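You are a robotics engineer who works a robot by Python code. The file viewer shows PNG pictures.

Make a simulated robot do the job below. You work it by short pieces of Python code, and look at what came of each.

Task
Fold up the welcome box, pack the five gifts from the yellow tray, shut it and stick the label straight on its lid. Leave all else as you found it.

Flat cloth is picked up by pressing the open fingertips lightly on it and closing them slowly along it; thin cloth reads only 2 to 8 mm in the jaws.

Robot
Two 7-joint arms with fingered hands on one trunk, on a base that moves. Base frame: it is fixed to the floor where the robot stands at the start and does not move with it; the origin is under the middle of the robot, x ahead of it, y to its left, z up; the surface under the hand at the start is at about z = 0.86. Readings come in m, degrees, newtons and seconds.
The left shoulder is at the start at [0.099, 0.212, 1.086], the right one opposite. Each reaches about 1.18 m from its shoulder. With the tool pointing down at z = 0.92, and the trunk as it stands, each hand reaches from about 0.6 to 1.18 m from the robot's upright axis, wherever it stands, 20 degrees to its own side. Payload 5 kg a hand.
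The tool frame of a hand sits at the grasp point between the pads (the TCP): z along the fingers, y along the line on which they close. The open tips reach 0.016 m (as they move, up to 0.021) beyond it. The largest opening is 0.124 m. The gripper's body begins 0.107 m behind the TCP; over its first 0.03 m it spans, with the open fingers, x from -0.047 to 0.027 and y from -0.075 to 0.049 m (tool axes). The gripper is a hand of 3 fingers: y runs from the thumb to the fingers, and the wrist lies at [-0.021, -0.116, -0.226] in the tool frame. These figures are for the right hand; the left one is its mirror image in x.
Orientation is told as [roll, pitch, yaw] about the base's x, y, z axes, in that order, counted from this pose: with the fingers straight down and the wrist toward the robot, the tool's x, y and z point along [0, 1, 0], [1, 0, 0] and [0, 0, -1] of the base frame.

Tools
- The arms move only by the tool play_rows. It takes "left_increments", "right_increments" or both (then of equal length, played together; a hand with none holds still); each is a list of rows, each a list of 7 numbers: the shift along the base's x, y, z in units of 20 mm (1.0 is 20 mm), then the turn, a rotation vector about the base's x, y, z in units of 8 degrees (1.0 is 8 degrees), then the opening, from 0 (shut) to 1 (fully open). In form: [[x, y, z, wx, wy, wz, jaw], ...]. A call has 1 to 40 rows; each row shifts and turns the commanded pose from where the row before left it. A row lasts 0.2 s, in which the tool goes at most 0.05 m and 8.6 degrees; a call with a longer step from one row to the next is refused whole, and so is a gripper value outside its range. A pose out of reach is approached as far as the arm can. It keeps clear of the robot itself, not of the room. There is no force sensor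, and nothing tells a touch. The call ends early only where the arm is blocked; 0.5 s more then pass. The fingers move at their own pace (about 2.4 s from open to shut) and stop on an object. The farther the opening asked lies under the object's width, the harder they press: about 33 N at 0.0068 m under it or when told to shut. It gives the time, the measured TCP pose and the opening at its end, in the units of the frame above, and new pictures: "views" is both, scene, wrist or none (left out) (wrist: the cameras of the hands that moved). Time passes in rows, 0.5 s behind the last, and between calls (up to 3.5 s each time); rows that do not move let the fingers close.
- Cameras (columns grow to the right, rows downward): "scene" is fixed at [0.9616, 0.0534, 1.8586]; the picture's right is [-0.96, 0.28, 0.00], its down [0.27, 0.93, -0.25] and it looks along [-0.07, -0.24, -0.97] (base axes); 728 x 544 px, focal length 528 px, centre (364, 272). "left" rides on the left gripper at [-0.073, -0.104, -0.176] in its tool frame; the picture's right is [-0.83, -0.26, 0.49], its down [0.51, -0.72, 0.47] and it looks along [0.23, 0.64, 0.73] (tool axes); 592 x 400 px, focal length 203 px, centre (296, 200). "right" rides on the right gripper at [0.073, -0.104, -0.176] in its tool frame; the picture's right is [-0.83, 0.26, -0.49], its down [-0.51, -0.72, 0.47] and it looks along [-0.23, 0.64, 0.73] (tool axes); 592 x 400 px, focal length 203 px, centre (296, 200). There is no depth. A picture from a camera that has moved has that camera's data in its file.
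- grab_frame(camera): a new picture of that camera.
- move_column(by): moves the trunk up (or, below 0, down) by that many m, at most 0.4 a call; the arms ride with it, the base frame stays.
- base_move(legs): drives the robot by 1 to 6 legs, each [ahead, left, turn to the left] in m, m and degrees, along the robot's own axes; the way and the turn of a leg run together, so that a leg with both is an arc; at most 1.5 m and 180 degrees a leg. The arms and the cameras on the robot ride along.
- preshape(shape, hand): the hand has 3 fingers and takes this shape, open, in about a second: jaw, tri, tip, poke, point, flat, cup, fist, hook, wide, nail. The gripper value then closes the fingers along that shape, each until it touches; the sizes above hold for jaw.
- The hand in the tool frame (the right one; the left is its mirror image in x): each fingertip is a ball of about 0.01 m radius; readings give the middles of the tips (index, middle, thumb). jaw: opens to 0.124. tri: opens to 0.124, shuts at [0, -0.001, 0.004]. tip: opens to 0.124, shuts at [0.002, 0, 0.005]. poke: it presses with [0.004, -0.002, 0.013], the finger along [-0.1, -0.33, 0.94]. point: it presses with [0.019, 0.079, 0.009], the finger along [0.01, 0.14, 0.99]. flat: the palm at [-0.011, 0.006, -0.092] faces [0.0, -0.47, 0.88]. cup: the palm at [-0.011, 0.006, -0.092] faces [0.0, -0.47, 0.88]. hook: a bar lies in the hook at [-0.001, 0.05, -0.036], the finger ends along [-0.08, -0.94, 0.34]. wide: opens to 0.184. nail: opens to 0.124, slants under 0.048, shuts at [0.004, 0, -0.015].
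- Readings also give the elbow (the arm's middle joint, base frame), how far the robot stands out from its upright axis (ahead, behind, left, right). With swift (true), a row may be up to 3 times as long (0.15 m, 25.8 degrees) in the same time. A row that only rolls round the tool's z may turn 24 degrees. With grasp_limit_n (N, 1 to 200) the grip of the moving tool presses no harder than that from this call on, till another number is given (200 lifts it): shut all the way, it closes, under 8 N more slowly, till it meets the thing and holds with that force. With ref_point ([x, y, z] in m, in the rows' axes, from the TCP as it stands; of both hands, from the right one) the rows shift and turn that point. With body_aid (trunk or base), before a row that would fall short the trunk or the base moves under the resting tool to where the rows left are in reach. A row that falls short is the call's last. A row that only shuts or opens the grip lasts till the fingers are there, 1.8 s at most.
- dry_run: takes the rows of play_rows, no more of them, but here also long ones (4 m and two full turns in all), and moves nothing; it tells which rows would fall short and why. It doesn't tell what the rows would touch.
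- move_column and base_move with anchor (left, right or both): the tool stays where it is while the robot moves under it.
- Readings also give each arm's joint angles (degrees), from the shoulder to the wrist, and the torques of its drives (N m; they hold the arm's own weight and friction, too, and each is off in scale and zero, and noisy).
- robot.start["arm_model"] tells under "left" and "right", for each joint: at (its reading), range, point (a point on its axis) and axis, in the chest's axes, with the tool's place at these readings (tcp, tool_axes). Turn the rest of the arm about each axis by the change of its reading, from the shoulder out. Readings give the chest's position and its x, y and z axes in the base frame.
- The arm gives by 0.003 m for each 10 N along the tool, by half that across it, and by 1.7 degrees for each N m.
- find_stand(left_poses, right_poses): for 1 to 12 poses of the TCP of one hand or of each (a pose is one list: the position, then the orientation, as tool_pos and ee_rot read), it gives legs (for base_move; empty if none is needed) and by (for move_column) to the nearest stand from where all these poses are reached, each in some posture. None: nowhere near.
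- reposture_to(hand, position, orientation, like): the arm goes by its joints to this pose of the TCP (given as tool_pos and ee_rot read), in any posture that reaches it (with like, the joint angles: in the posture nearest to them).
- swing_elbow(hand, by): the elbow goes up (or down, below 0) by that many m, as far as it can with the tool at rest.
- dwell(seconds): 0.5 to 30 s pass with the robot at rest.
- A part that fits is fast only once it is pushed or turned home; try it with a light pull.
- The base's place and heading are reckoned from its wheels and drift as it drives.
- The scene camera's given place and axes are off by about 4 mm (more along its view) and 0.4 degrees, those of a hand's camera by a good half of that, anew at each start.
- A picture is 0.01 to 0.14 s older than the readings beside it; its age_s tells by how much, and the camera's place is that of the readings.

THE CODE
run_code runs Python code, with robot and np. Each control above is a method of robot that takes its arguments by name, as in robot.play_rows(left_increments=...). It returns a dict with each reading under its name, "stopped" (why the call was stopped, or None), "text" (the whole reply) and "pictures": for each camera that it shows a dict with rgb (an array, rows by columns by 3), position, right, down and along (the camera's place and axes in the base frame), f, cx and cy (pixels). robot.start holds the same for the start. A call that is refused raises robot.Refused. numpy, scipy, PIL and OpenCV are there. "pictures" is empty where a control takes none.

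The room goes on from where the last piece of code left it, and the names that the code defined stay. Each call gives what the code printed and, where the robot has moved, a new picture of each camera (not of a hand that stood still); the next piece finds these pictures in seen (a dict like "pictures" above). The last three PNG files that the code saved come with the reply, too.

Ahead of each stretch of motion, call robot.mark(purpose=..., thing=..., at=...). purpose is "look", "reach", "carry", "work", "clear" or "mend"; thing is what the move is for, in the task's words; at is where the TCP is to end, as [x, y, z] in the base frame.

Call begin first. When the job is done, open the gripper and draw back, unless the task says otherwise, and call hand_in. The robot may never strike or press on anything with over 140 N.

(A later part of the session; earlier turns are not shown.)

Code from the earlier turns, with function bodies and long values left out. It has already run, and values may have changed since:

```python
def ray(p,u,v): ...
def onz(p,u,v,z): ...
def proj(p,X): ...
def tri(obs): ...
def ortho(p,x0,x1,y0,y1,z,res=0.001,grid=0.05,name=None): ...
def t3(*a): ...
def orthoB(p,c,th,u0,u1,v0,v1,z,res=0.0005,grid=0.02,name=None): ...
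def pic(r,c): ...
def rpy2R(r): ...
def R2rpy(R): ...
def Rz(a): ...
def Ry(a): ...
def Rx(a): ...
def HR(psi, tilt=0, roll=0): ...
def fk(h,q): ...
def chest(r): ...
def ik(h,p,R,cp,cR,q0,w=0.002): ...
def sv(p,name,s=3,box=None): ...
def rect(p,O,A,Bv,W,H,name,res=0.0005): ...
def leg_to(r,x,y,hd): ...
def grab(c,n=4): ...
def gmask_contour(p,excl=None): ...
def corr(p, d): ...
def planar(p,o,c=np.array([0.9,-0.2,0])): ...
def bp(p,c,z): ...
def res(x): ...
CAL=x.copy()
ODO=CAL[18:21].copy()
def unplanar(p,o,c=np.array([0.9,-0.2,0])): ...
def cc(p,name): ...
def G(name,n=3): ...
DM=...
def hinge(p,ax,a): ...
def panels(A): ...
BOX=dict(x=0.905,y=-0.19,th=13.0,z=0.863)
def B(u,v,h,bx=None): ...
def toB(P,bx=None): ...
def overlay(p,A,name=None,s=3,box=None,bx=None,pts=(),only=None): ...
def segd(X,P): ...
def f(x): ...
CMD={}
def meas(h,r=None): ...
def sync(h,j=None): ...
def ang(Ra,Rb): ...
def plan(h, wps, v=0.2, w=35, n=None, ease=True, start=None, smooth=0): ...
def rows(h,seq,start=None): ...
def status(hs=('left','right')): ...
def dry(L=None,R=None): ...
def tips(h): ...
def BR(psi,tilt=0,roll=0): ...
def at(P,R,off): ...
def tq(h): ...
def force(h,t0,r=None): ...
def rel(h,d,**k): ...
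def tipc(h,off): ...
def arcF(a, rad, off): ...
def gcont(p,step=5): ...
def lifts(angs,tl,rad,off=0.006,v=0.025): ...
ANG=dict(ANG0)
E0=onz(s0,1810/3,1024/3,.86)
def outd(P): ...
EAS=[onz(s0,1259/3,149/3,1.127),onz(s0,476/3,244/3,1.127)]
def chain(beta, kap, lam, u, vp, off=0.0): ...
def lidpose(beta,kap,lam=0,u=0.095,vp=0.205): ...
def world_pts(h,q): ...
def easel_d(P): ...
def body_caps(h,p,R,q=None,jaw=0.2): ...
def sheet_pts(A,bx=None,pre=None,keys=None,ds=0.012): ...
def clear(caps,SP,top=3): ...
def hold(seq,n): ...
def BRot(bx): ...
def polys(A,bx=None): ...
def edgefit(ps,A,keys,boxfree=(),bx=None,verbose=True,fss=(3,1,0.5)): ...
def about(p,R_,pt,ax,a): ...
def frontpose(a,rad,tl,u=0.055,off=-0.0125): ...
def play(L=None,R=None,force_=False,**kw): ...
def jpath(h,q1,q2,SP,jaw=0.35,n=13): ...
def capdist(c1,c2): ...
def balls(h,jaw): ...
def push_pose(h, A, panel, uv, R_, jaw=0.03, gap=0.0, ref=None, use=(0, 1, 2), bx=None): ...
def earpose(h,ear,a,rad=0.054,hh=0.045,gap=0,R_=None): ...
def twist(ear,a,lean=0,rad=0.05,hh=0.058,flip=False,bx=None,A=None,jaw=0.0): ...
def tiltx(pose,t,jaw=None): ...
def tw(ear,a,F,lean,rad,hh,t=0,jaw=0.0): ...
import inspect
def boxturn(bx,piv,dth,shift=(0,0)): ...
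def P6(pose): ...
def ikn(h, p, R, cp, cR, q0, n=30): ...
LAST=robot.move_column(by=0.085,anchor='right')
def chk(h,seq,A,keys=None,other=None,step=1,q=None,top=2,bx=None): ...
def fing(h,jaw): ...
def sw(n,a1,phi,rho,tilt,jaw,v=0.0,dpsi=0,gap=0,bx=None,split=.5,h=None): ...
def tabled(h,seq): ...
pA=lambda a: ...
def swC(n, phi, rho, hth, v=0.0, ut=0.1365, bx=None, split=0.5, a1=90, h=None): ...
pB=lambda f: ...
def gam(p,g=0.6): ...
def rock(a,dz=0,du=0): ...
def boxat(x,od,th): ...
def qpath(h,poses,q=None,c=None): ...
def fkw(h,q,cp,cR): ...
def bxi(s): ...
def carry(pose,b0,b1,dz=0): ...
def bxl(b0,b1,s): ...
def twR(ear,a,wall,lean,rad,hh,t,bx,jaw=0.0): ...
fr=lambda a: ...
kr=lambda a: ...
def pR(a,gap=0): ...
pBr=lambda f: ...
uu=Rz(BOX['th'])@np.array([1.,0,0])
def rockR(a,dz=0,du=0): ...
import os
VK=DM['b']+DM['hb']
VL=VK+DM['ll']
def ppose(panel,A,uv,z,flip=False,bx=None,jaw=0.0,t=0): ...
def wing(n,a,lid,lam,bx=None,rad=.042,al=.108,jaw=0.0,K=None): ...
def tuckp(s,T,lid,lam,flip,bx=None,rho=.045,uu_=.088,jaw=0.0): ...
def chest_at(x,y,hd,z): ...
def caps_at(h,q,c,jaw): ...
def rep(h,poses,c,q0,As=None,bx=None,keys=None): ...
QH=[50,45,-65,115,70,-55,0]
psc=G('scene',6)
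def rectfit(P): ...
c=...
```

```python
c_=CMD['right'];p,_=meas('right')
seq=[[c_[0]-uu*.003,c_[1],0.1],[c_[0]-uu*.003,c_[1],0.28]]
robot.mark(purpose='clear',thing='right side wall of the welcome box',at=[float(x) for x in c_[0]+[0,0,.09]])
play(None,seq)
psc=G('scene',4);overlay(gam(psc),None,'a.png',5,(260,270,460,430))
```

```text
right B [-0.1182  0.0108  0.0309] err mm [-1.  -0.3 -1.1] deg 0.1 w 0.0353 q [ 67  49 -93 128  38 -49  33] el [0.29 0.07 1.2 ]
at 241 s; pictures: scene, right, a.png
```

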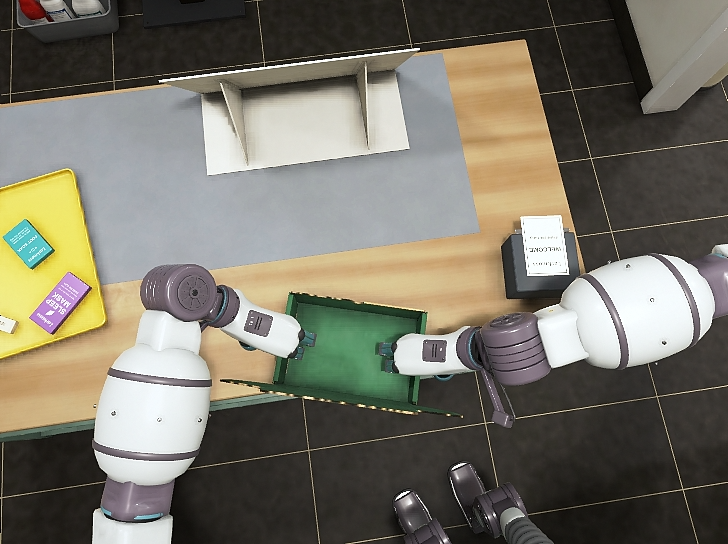

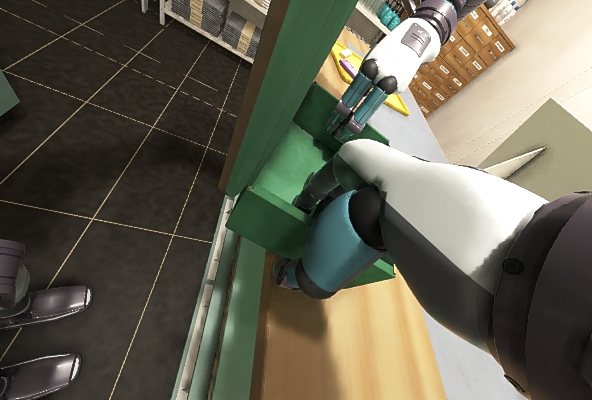

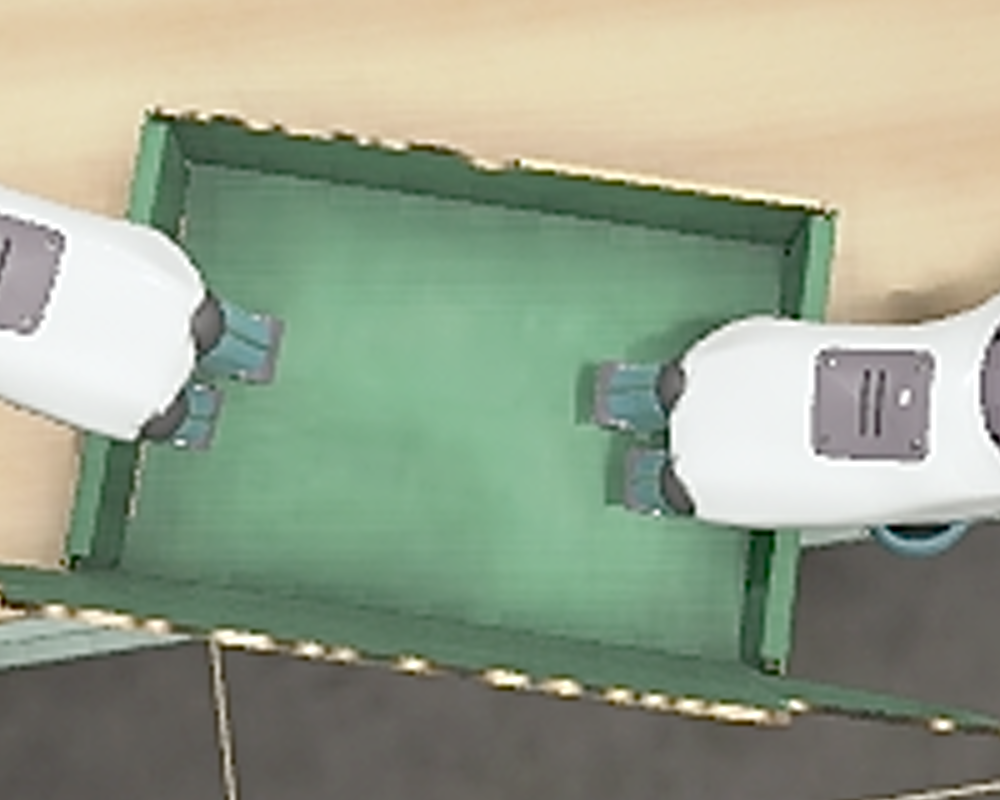

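```python
As,bs=edgefit([psc],ANG,['K','lid'],('x','y','th'),fss=(6,3,1,.5))
Bc={k:bs[k] for k in('x','y','th','z')};BOX.update(Bc)
Bp=dict(x=1.08,y=-.168,th=14,z=.863)
ST=(1.08,.385,-85.)
x0,y0,h0=LAST['robot x, y, heading']
def undrive(pose):
    Q=Rz(h0-ST[2]);return (np.array([x0,y0,0])+Q@(pose[0]-np.array([ST[0],ST[1],0])),Q@pose[1],pose[2])
park=undrive((np.array([.80,-.10,1.07]),HR(14-45,0,12),.3));print(park[0])
sR=plan('right',[(CMD['right'][0]+[0,0,.055],None,.3),(B(-.135,0,.125),None),park],v=.2,w=30,smooth=2)
pl=CMD['left'];pl=(pl[0]+[0,0,.0055],pl[1],0.)
def bpath(s):
    d=bxl(Bc,Bp,s);return d
sL=[CMD['left']]*3+plan('left',[pl],n=2)
sL+=plan('left',[carry(pl,Bc,bpath(s)) for s in np.linspace(0,1,7)[1:]],v=.1,w=20,start=sL[-1])
q=chk('right',sR[:8],ANG,keys=['lid','T','WR','F','R1'],step=1)
chk('left',sL[-1:],ANG,keys=['lid','T','WL'],bx=Bp)
print(len(sR),len(sL),dry(sL,sR));print(leg_to(LAST,*ST))
```

```text
{'K': 86.9, 'lid': 0.6} {'x': 0.9406, 'y': -0.0495, 'th': -24.9961, 'z': 0.863, 'rx': 0.0, 'ry': 0.0} inl 0.62
[ 0.5354 -0.0562  1.07  ]
0 [-0.121  0.01   0.05 ] [ 68  49 -93 129  40 -50  33] 0.0 [(0.025, 'thumb1', 'R1'), (0.027, 'hand', 'R1')] (0.137, 'mid1', 'mid1') low 0.075 eas 0.45
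1 [-0.124  0.007  0.075] [ 71  50 -92 131  43 -52  33] 0.0 [(0.04, 'thumb1', 'R1'), (0.042, 'idx1', 'R1')] (0.138, 'idx1', 'hand') low 0.1 eas 0.45
2 [-0.135 -0.001  0.103] [ 73  53 -91 133  47 -52  31] 0.0 [(0.055, 'idx1', 'R1'), (0.055, 'mid1', 'R1')] (0.147, 'idx1', 'hand') low 0.128 eas 0.44
3 [-0.156 -0.016  0.126] [ 75  57 -90 134  52 -51  28] 0.0 [(0.07, 'idx1', 'R1'), (0.07, 'mid1', 'R1')] (0.169, 'idx1', 'hand') low 0.151 eas 0.43
4 [-0.183 -0.037  0.141] [ 77  62 -90 134  59 -48  23] 0.0 [(0.084, 'mid1', 'R1'), (0.085, 'idx1', 'R1')] (0.201, 'idx1', 'hand') low 0.166 eas 0.41
5 [-0.213 -0.06   0.153] [ 78  67 -89 134  67 -46  15] 0.0 [(0.102, 'mid1', 'R1'), (0.104, 'idx1', 'R1')] (0.236, 'idx1', 'hand') low 0.177 eas 0.4
6 [-0.243 -0.084  0.164] [ 79  72 -88 132  76 -45   7] 0.0 [(0.127, 'idx1', 'R1'), (0.128, 'mid1', 'R1')] (0.273, 'idx1', 'hand') low 0.187 eas 0.38
7 [-0.274 -0.107  0.174] [ 80  76 -87 130  85 -44  -1] 0.0 [(0.155, 'idx1', 'R1'), (0.158, 'idx1', 'F')] (0.311, 'idx1', 'hand') low 0.197 eas 0.37
0 [0.263 0.034 0.043] [ 43  49 -37  84  97 -80 -75] 0.0 [(0.043, 'cam', 'WL'), (0.046, 'hand', 'WL')] (0.284, 'idx1', 'idx1') low 0.066 eas 0.38
12 17 every row is in reach
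left fingertips at the last pose, as now bent (base frame): [[1.178, -0.126, 0.904], [1.183, -0.147, 0.905], [1.203, -0.129, 0.905]]
right fingertips at the last pose, as now bent (base frame): [[0.563, -0.061, 1.066], [0.551, -0.081, 1.061], [0.51, -0.043, 1.066]]
[0.09264575370100284, 0.2842239893036601, -3.299999999999997]
at 241 s; pictures: scene
```

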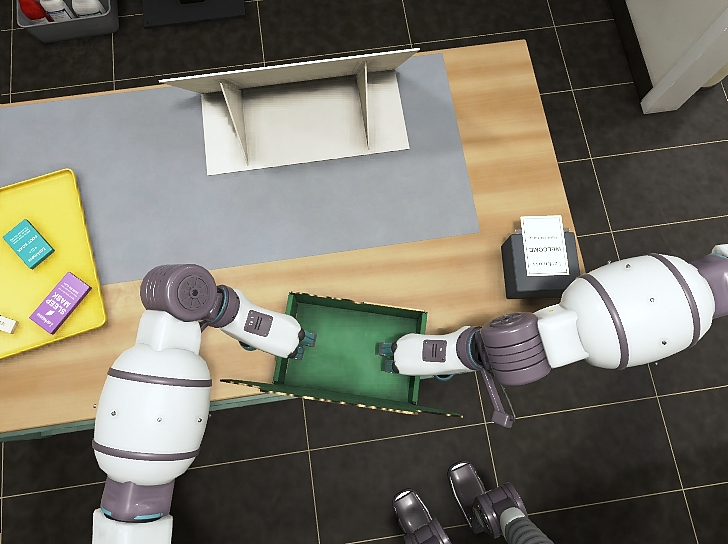

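```python
park=undrive((np.array([.81,-.21,1.06]),HR(14-40,0,0),.3))
sR=plan('right',[(CMD['right'][0]+[0,0,.07]+uu*.002,None,.3),(B(-.13,-.005,.13),None),park],v=.2,w=30,smooth=1)
q=chk('right',sR,ANG,keys=['lid','T','WR','F','R1'],step=3)
robot.mark(purpose='carry',thing='welcome box',at=[float(x) for x in sL[-1][0]])
play(sL,sR)
ps={c:G(c) for c in ['scene','left']}
As,bs=edgefit([ps['scene']],ANG,['K','lid'],('x','y','th'),bx=Bp,fss=(6,3,1,.5))
overlay(ps['scene'],As,'a.png',4,(160,190,430,400),bx=bs)
```

```text
0 [-0.12   0.01   0.046] [ 68  49 -93 129  40 -50  33] 0.0 [(0.024, 'hand', 'R1'), (0.024, 'thumb1', 'R1')] (0.137, 'mid1', 'mid1') low 0.071 eas 0.45
3 [-0.138 -0.017  0.128] [ 76  54 -90 133  52 -52  29] 0.0 [(0.077, 'idx1', 'R1'), (0.077, 'mid1', 'R1')] (0.152, 'idx1', 'hand') low 0.153 eas 0.42
6 [-0.199 -0.111  0.157] [ 80  65 -89 128  70 -46   8] 0.0 [(0.105, 'idx1', 'R1'), (0.108, 'idx1', 'F')] (0.238, 'idx1', 'hand') low 0.182 eas 0.35
9 [-0.262 -0.206  0.181] [ 82  73 -86 120  90 -47 -15] 0.0 [(0.188, 'idx1', 'R1'), (0.192, 'idx1', 'F')] (0.341, 'idx1', 'hand') low 0.206 eas 0.29
12 [-0.304 -0.269  0.197] [ 83  75 -84 112 101 -50 -29] 0.0 [(0.257, 'idx1', 'R1'), (0.26, 'idx1', 'F')] (0.412, 'idx1', 'hand') low 0.222 eas 0.27
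left B [0.2631 0.0342 0.0452] err mm [-0.1  0.6  2.4] deg 0.3 w 0.0099 q [ 44  49 -37  85  97 -80 -74] el [1.37 0.31 1.12]
right B [-0.304  -0.2703  0.1962] err mm [-0.8 -0.6 -0.8] deg 0.4 w 0.0386 q [ 84  76 -85 112 100 -50 -29] el [0.15 0.19 1.34]
{'K': 86.9, 'lid': -0.7} {'x': 1.0737, 'y': -0.1637, 'th': 10.7188, 'z': 0.863, 'rx': 0.0, 'ry': 0.0} inl 0.83
at 245 s; pictures: scene, right, left, a.png
```

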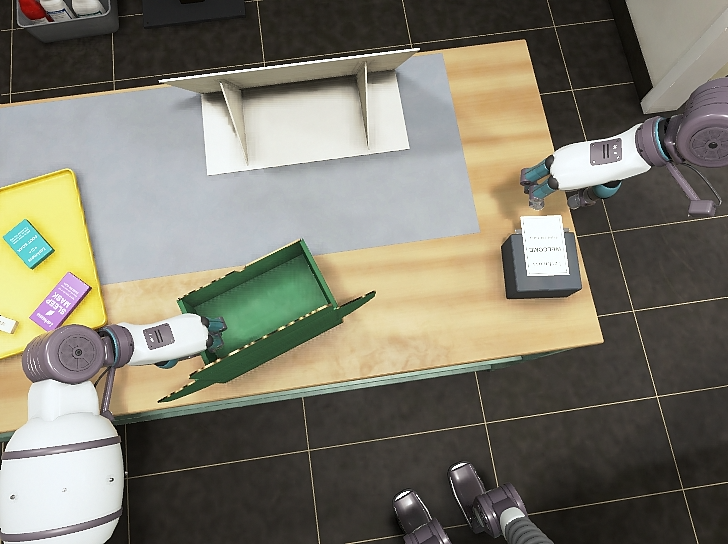

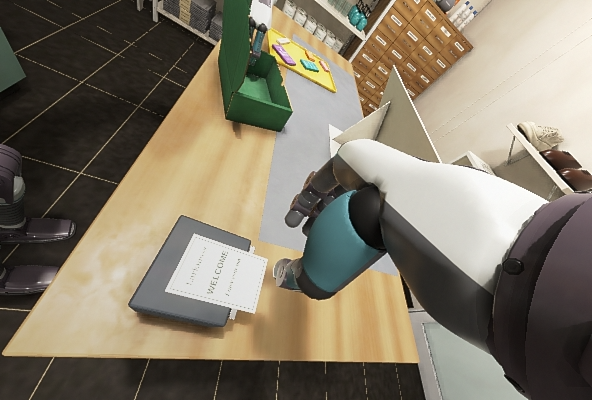

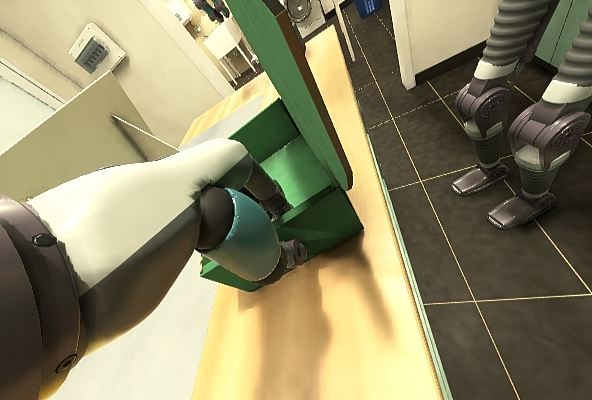

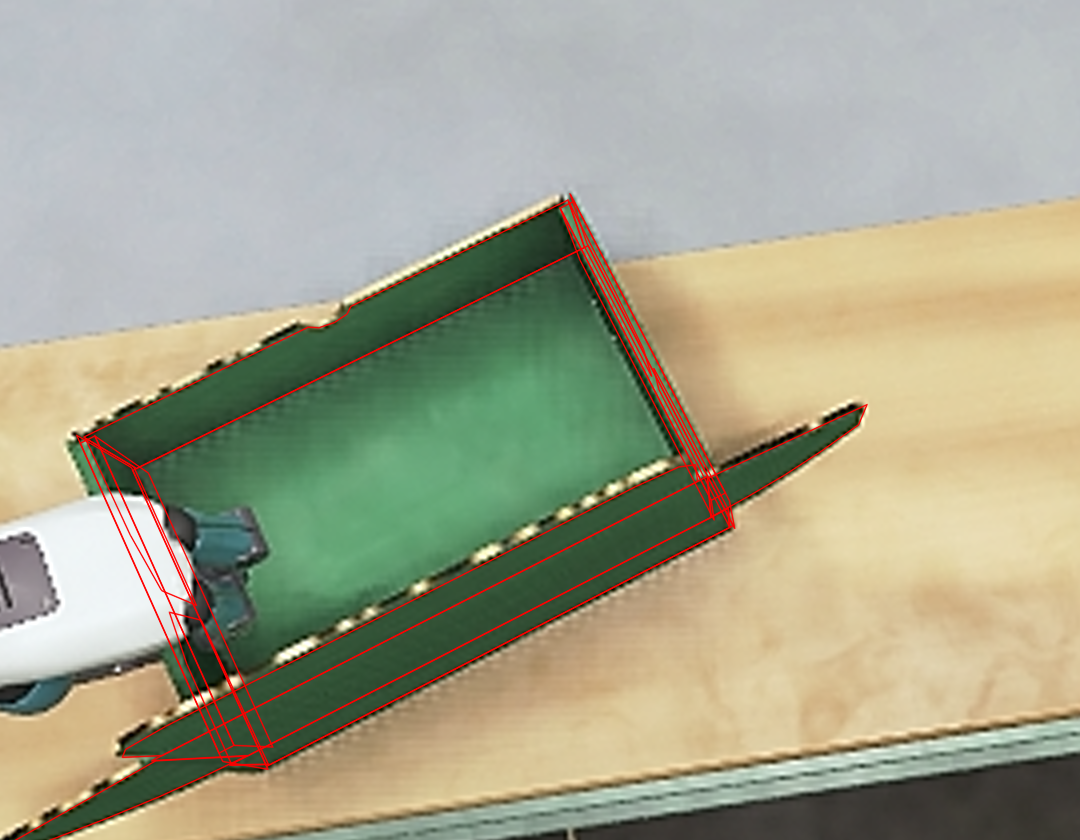

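```python
BOX.update({k:bs[k] for k in('x','y','th')});uu=Rz(BOX['th'])@np.array([1.,0,0])
PR_label=G('right',8);PS_label=G('scene',8)
overlay(PR_label,None,'b.png',6,(120,200,300,340));overlay(PS_label,None,'c.png',10,(495,205,595,305))
c_=CMD['left']
seq=[[c_[0],c_[1],.28]]+plan('left',[(c_[0]+[0,0,.06],None),(B(.13,-.01,.13),HR(BOX['th']+185,0,-10),.45)],v=.18,start=[c_[0],c_[1],.28],smooth=1)
robot.mark(purpose='clear',thing='left side wall of the welcome box',at=[float(x) for x in seq[-1][0]])
play(seq)
psc=G('scene',4);As,bs=edgefit([psc],ANG,['K','lid'],('x','y','th'),fss=(3,1,.5))
overlay(gam(psc),None,'a.png',5,(150,220,390,410))
```

```text
left B [ 0.1292 -0.01    0.1301] err mm [-0.7 -0.2  0.1] deg 0.4 w 0.0523 q [ 54  48 -40  81  97 -89 -58] el [1.37 0.26 1.16]
{'K': 86.9, 'lid': -0.6} {'x': 1.0744, 'y': -0.1635, 'th': 10.8191, 'z': 0.863, 'rx': 0.0, 'ry': 0.0} inl 0.8
at 248 s; pictures: scene, left, b.png, c.png, a.png
```

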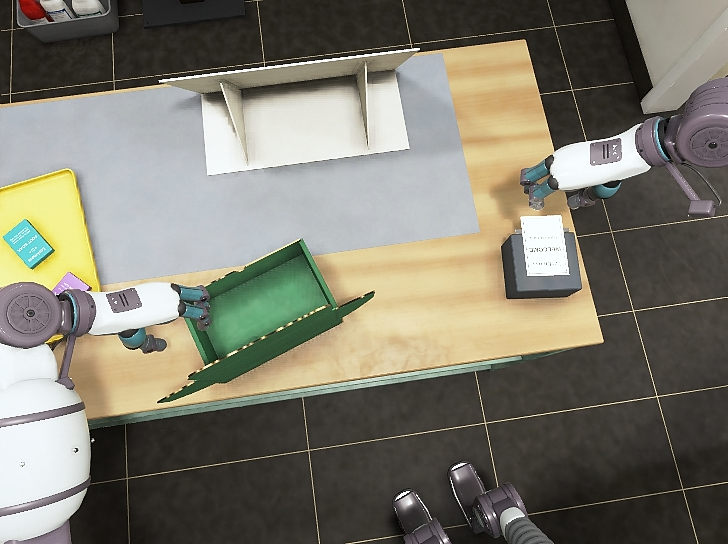

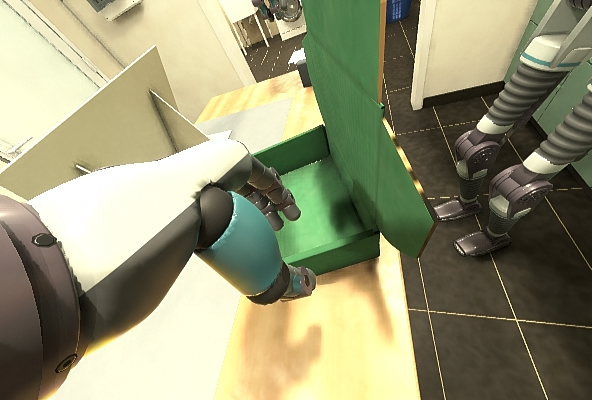

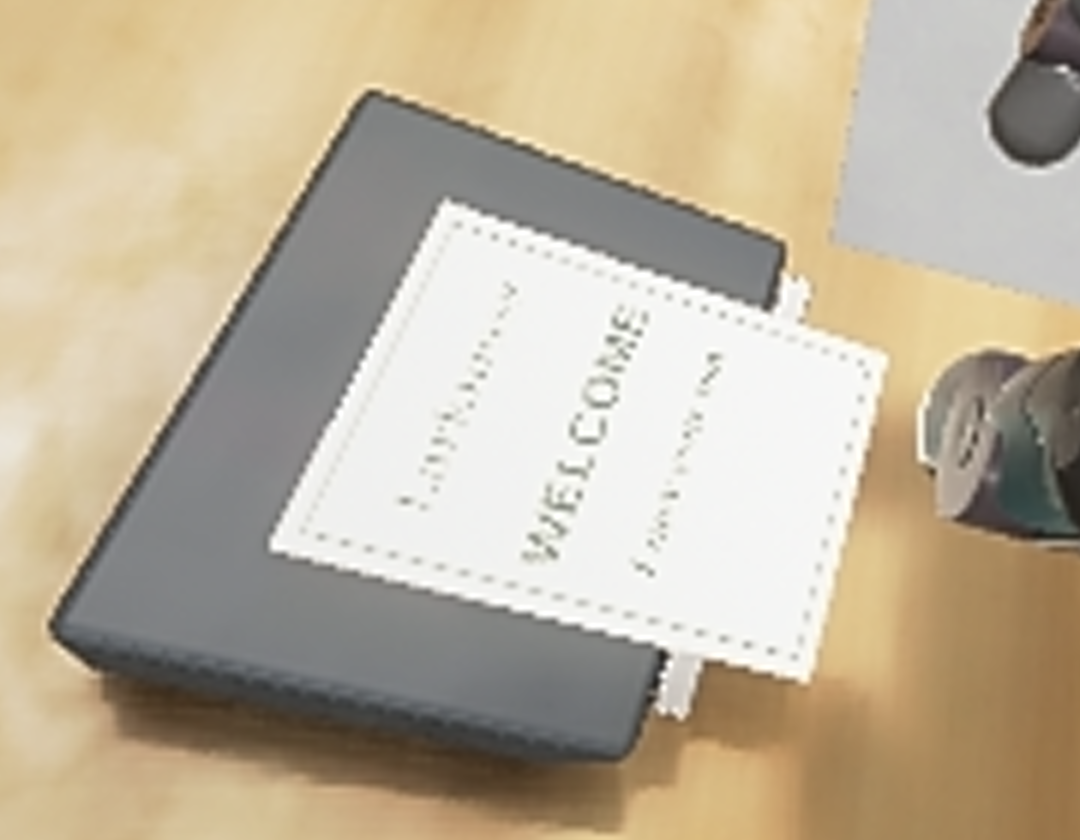

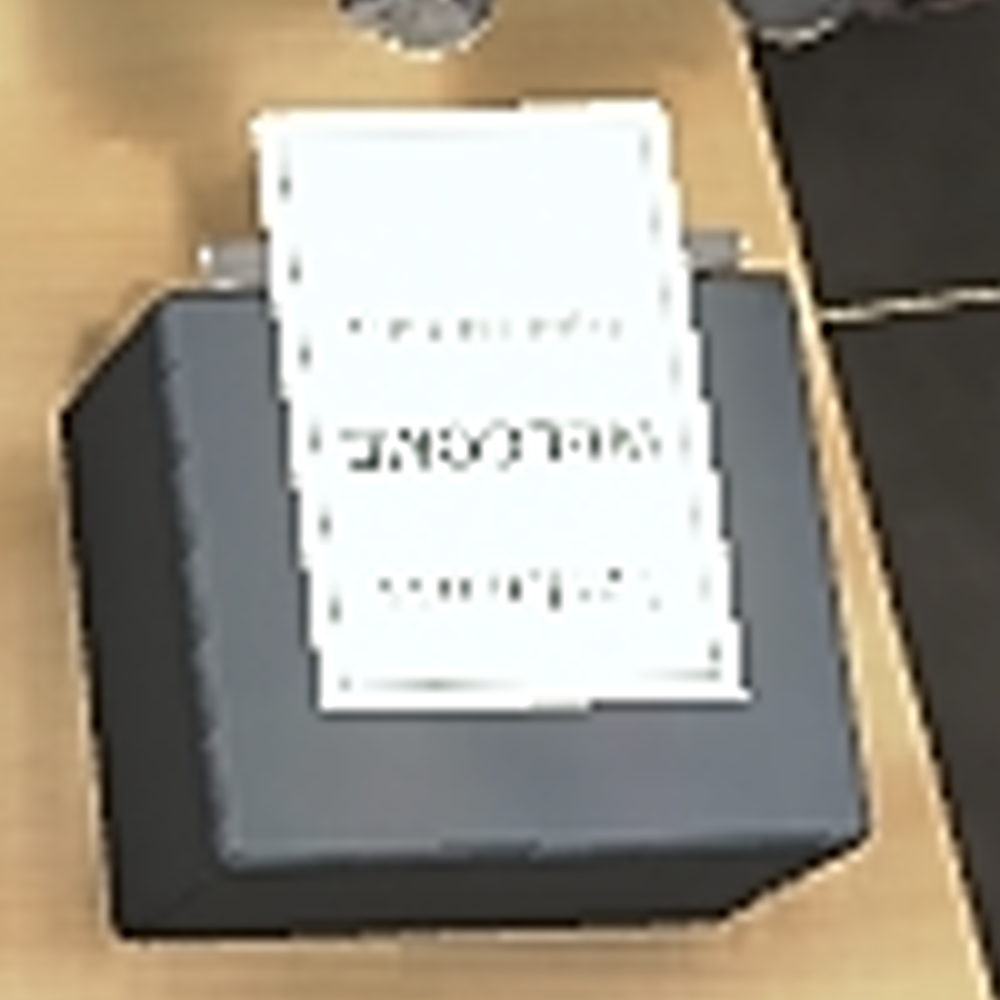

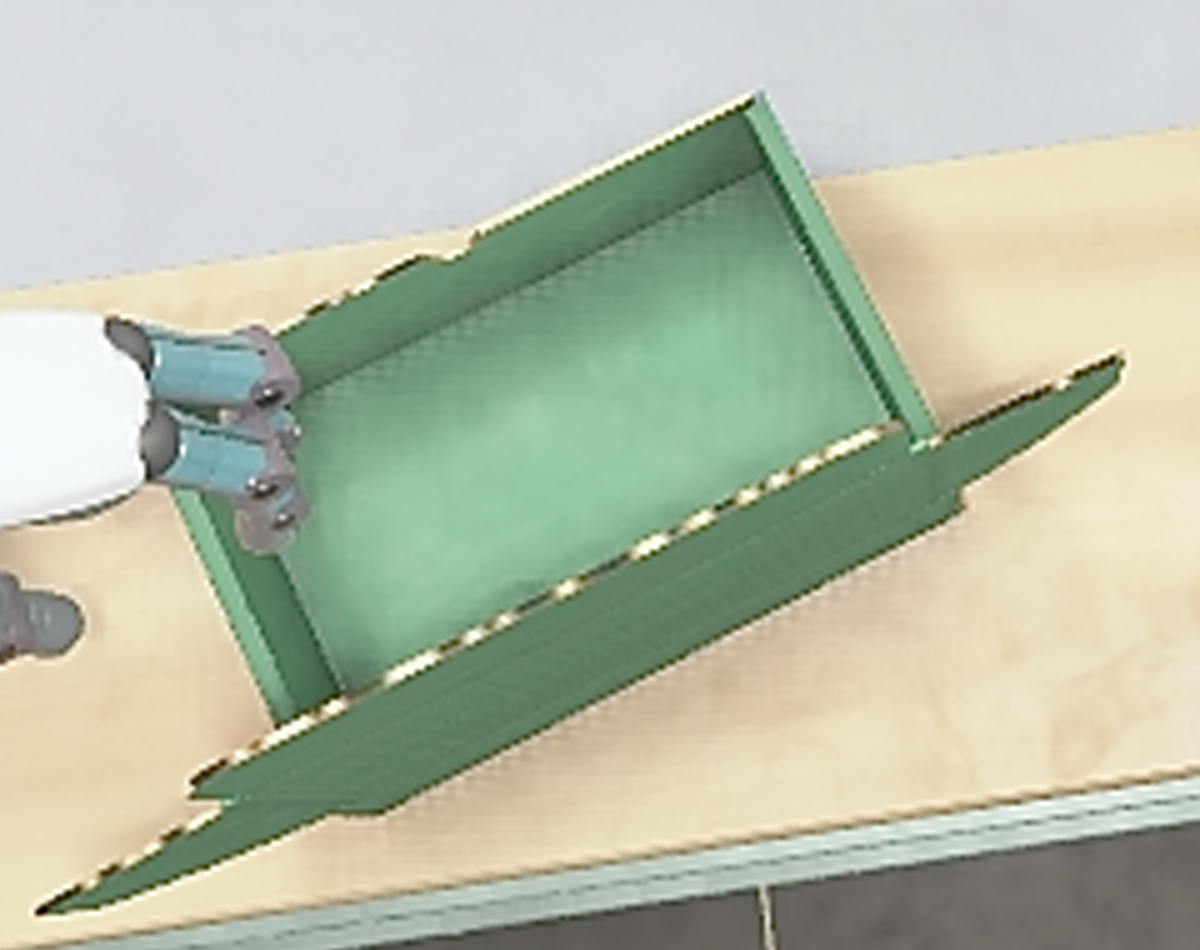

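```python
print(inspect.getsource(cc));print(ODO,CAL);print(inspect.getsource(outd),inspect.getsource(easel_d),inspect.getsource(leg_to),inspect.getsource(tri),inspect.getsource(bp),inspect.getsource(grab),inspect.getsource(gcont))
BOX.update({k:bs[k] for k in('x','y','th')});ANG.update(K=86.9,lid=-.5)
pl_=G('left',5);pr_=G('right',5)
Al,bl=edgefit([pl_],ANG,[],('x','y','th'),fss=(3,1,.5));Ar,br=edgefit([pr_],ANG,[],('x','y','th'),fss=(3,1,.5))
lab=[tri([PR_label,PS_label],[(120+a/6,200+b/6),(495+c/10,205+d/10)]) if False else None for a,b,c,d in[]]
```

```text
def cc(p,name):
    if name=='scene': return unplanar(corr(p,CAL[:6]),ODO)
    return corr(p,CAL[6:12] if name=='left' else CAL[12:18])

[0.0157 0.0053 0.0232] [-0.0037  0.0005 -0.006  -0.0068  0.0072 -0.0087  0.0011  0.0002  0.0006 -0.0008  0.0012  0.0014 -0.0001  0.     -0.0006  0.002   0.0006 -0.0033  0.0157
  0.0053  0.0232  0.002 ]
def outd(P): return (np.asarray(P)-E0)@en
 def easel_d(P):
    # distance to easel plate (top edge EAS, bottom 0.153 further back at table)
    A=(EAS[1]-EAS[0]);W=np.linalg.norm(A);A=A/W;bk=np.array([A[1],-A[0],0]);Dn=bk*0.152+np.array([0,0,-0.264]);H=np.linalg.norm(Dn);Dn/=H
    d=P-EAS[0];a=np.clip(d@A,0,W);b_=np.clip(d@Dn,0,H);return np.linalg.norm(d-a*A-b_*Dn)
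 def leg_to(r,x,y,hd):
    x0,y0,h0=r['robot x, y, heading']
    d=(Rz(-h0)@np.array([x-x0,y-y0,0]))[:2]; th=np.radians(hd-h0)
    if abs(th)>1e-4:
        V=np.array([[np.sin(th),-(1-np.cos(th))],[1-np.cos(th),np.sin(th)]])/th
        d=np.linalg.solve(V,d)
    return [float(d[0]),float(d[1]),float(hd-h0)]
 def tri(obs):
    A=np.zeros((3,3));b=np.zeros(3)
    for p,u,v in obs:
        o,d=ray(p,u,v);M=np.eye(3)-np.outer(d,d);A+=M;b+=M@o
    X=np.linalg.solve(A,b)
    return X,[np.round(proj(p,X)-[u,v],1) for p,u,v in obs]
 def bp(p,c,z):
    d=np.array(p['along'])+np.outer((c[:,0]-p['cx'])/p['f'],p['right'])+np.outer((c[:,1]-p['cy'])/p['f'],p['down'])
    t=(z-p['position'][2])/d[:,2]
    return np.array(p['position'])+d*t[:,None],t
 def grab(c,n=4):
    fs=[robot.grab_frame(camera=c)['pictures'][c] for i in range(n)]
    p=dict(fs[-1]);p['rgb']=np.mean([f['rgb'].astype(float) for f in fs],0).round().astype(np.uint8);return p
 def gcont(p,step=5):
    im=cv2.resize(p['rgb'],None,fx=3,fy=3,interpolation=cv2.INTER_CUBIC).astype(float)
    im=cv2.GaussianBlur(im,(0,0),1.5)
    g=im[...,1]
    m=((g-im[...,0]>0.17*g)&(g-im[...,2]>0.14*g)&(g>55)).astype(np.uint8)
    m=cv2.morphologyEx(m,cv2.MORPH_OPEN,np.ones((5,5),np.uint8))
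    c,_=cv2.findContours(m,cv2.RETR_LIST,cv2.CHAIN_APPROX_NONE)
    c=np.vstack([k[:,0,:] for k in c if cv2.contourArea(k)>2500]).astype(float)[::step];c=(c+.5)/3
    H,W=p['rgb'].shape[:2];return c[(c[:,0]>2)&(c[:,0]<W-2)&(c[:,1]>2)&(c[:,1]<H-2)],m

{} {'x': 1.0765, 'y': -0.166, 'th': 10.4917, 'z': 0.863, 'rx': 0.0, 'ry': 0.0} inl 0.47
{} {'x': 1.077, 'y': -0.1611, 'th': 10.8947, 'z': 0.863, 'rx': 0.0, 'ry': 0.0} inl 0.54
at 248 s; pictures: none, as the robot has not moved
```

```python
LAB=[]
for a,b,c_,d in[(888,355,252,115),(806,682,662,100),(268,548,746,700),(446,198,323,710)]:
    X,e=tri([(PR_label,120+a/6,200+b/6),(PS_label,495+c_/10,205+d/10)]);print(X,e);LAB.append(X)
print(rectfit(LAB))
for a,b,c_,d in[(786,244,165,292),(634,760,790,272),(50,630,868,830),(372,90,222,862)]:
    print('disp',tri([(PR_label,120+a/6,200+b/6),(PS_label,495+c_/10,205+d/10)]))
ODO_old=np.array(ODO);BOX_old=dict(BOX)
leg=leg_to(LAST,1.09,.385,-85.)
robot.mark(purpose='reach',thing='gifts on the yellow tray',at=[1.48,-.24,.99])
LAST=robot.base_move(legs=[leg]);print(LAST['stopped'],LAST['robot x, y, heading'])
sync('left');sync('right');status()
```

```text
[ 0.5681 -0.1904  0.9324] [array([1.2, 0.2]), array([0., 1.])]
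[ 0.4927 -0.1705  0.9311] [array([2. , 0.3]), array([0.1, 1.4])]
[ 0.5234 -0.0578  0.937 ] [array([ 2.2, -0.4]), array([0.7, 1. ])]
[ 0.598  -0.0781  0.9368] [array([ 1.9, -0. ]), array([0.5, 1.2])]
(array([ 0.5455, -0.1242]), np.float64(0.0777), np.float64(165.0), np.float64(0.1165), np.float64(74.9))
disp (array([ 0.5961, -0.1619,  0.9325]), [array([1.5, 0.2]), array([0.2, 1.3])])
disp (array([ 0.4811, -0.1329,  0.9293]), [array([ 1.7, -0. ]), array([0.2, 1.1])])
disp (array([ 0.511 , -0.0281,  0.9376]), [array([ 3.7, -1.2]), array([1.2, 1.3])])
disp (array([ 0.6243, -0.0579,  0.9332]), [array([ 1.5, -0. ]), array([0.5, 0.9])])
None [1.085, 0.3884, -85.2]
left B [ 0.3696 -0.1408  0.1314] err mm [0. 0. 0.] deg 0.0 w 0.0527 q [ 54  48 -40  81  97 -89 -58] el [1.66 0.17 1.16]
right B [-0.2645  0.0051  0.1967] err mm [0. 0. 0.] deg 0.0 w 0.0386 q [ 84  76 -86 112 100 -49 -29] el [0.44 0.18 1.34]
at 251 s; pictures: scene, right, left
```

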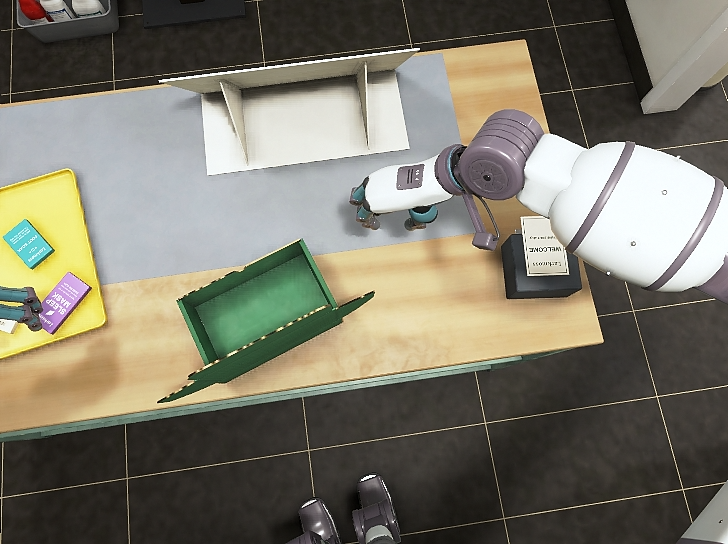

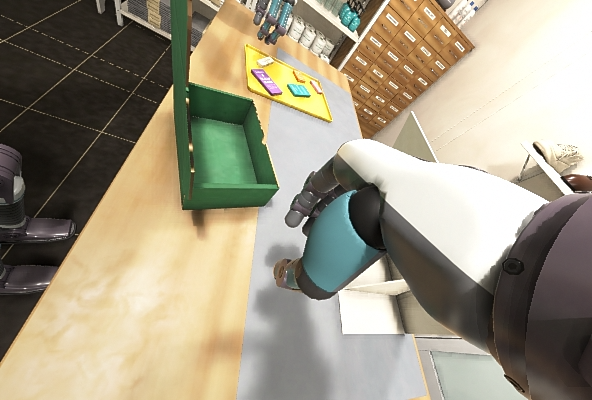

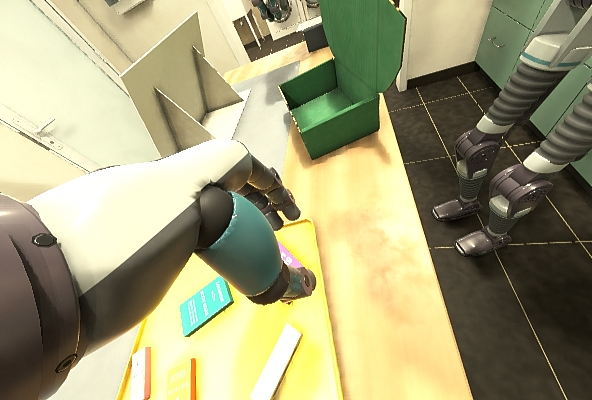

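```python
psc=G('scene',6);pl_=G('left',6);pr_=G('right',6)
Al,bl2=edgefit([pl_],ANG,[],('x','y','th'),fss=(3,1,.5));Ar,br2=edgefit([pr_],ANG,[],('x','y','th'),fss=(3,1,.5));Ab,bb=edgefit([pl_,pr_],ANG,[],('x','y','th'),fss=(3,1,.5))
overlay(psc,None,'a.png',4,(0,150,480,360),pts=list(tips('left'))+list(tips('right')))
overlay(pl_,ANG,'b.png',2,pts=LAB);overlay(pr_,ANG,'c.png',2,pts=list(tips('left')))
```

```text
{} {'x': 1.0715, 'y': -0.1631, 'th': 10.2621, 'z': 0.863, 'rx': 0.0, 'ry': 0.0} inl 0.55
{} {'x': 1.0715, 'y': -0.1609, 'th': 11.6158, 'z': 0.863, 'rx': 0.0, 'ry': 0.0} inl 0.54
{} {'x': 1.071, 'y': -0.1591, 'th': 10.8835, 'z': 0.863, 'rx': 0.0, 'ry': 0.0} inl 0.56
at 251 s; pictures: a.png, b.png, c.png
```

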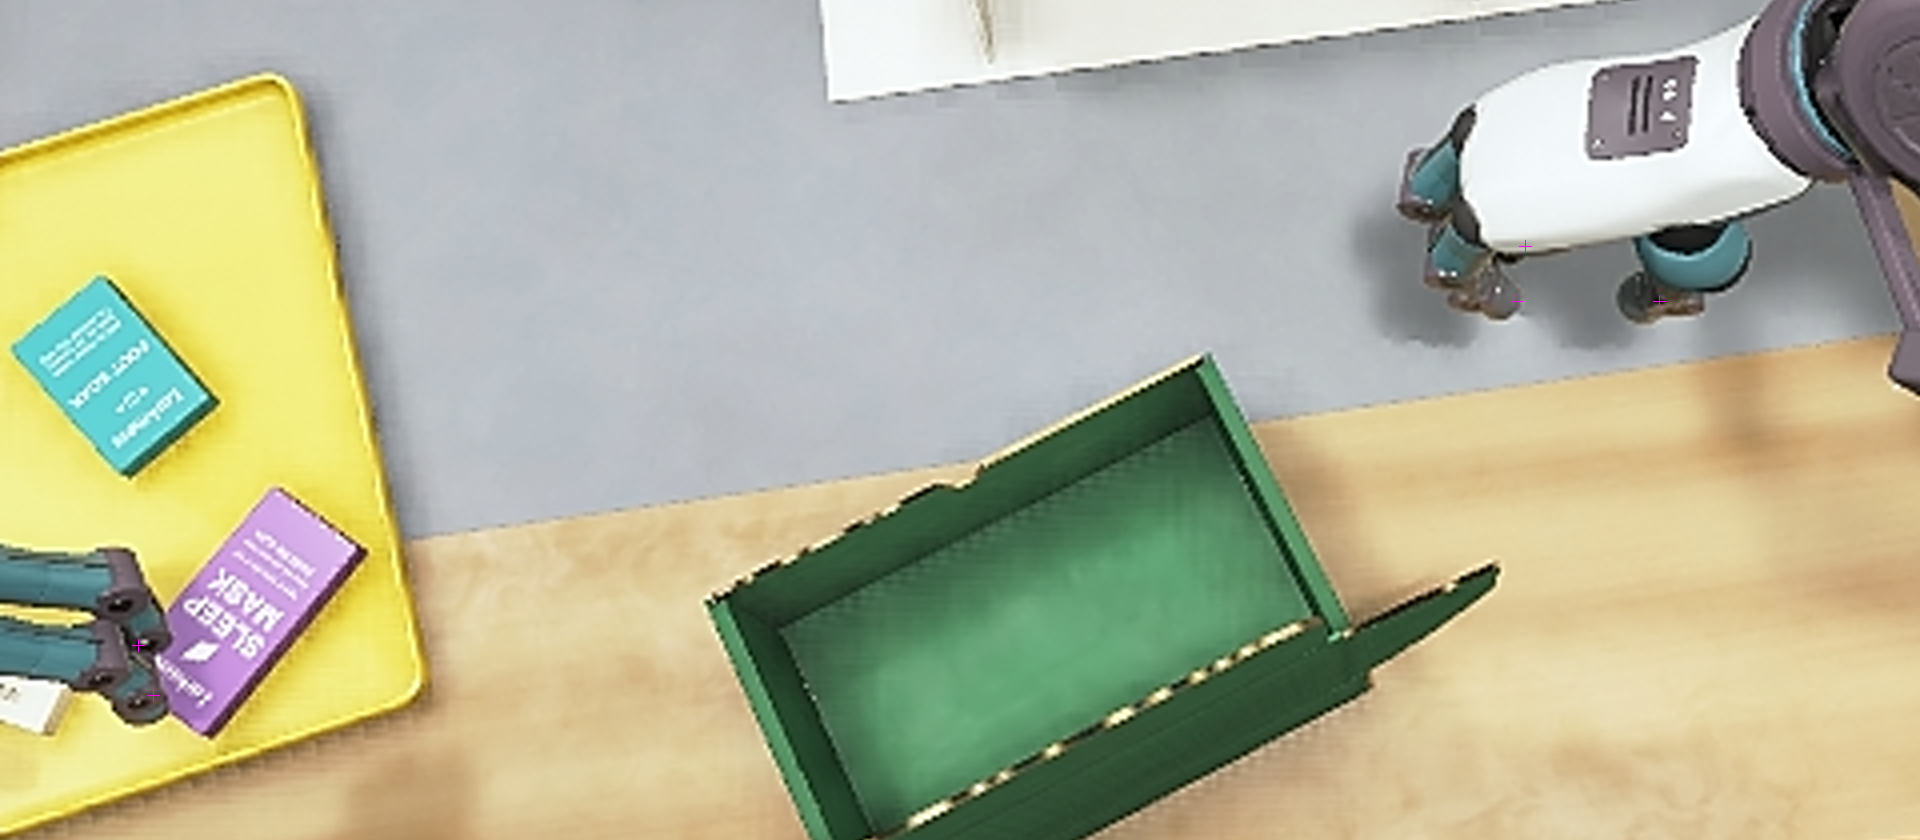

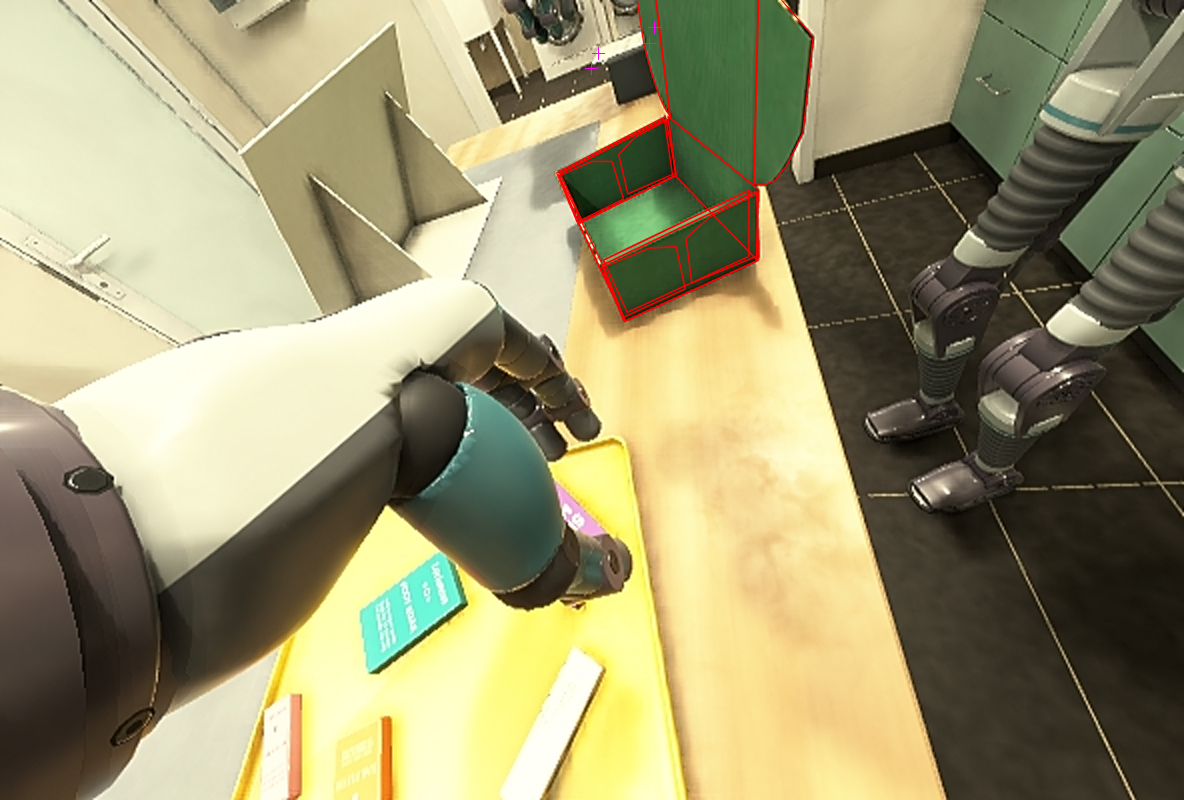

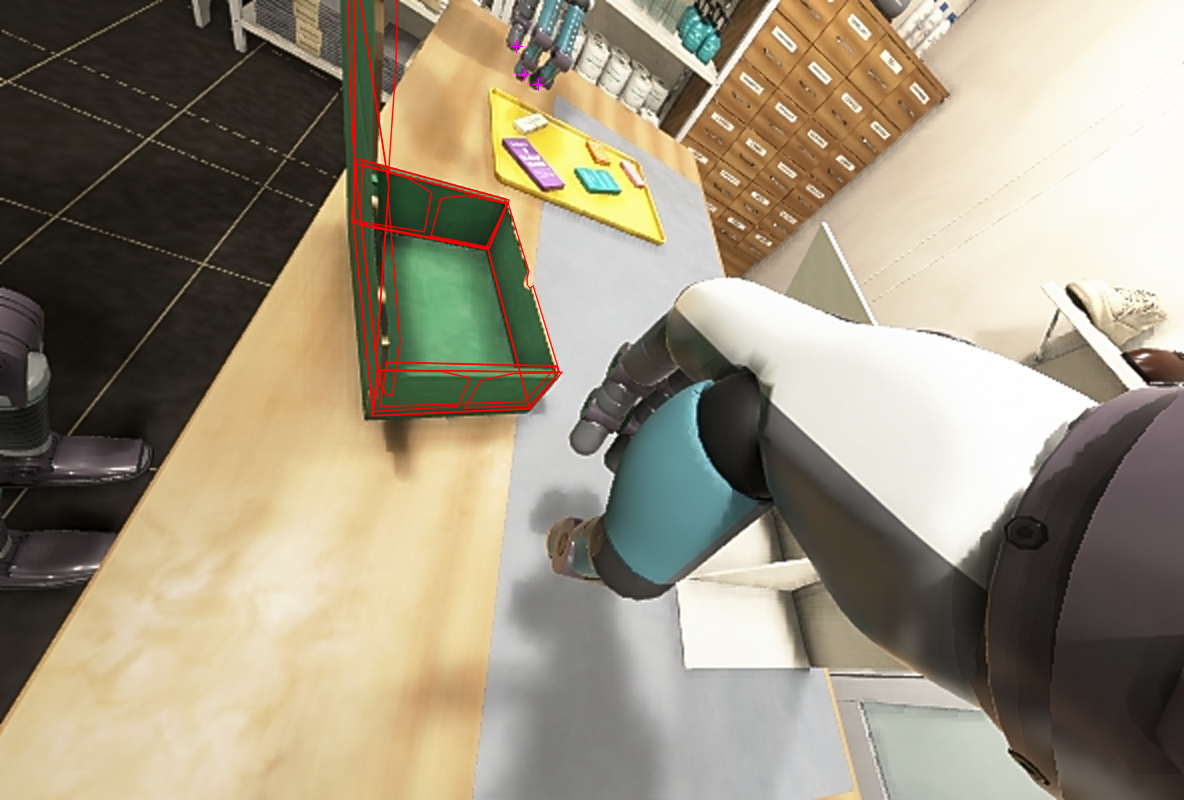

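```python
dO=np.array([-.0045,.002,0]);ODO=np.array(ODO_old)+[.0045,-.002,0]
E0=np.array(E0)+dO[:len(E0)];EAS=[e+dO for e in EAS];LAB=[x+dO for x in LAB]
psc=G('scene',6);As,bs=edgefit([psc],ANG,['K','lid'],('x','y','th'),fss=(3,1,.5));BOX.update({k:bs[k] for k in('x','y','th')})
def gam2(p,g=2.2): return dict(p,rgb=(255*(p['rgb']/255.)**g).astype(np.uint8))
overlay(gam2(pl_,1.8),None,'a.png',6,(120,260,320,400));overlay(pr_,None,'b.png',10,(240,40,340,125));overlay(psc,None,'c.png',8,(0,210,110,350))
```

```text
{'K': 87.0, 'lid': -0.9} {'x': 1.0719, 'y': -0.1614, 'th': 10.7055, 'z': 0.863, 'rx': 0.0, 'ry': 0.0} inl 0.78
at 251 s; pictures: a.png, b.png, c.png
```

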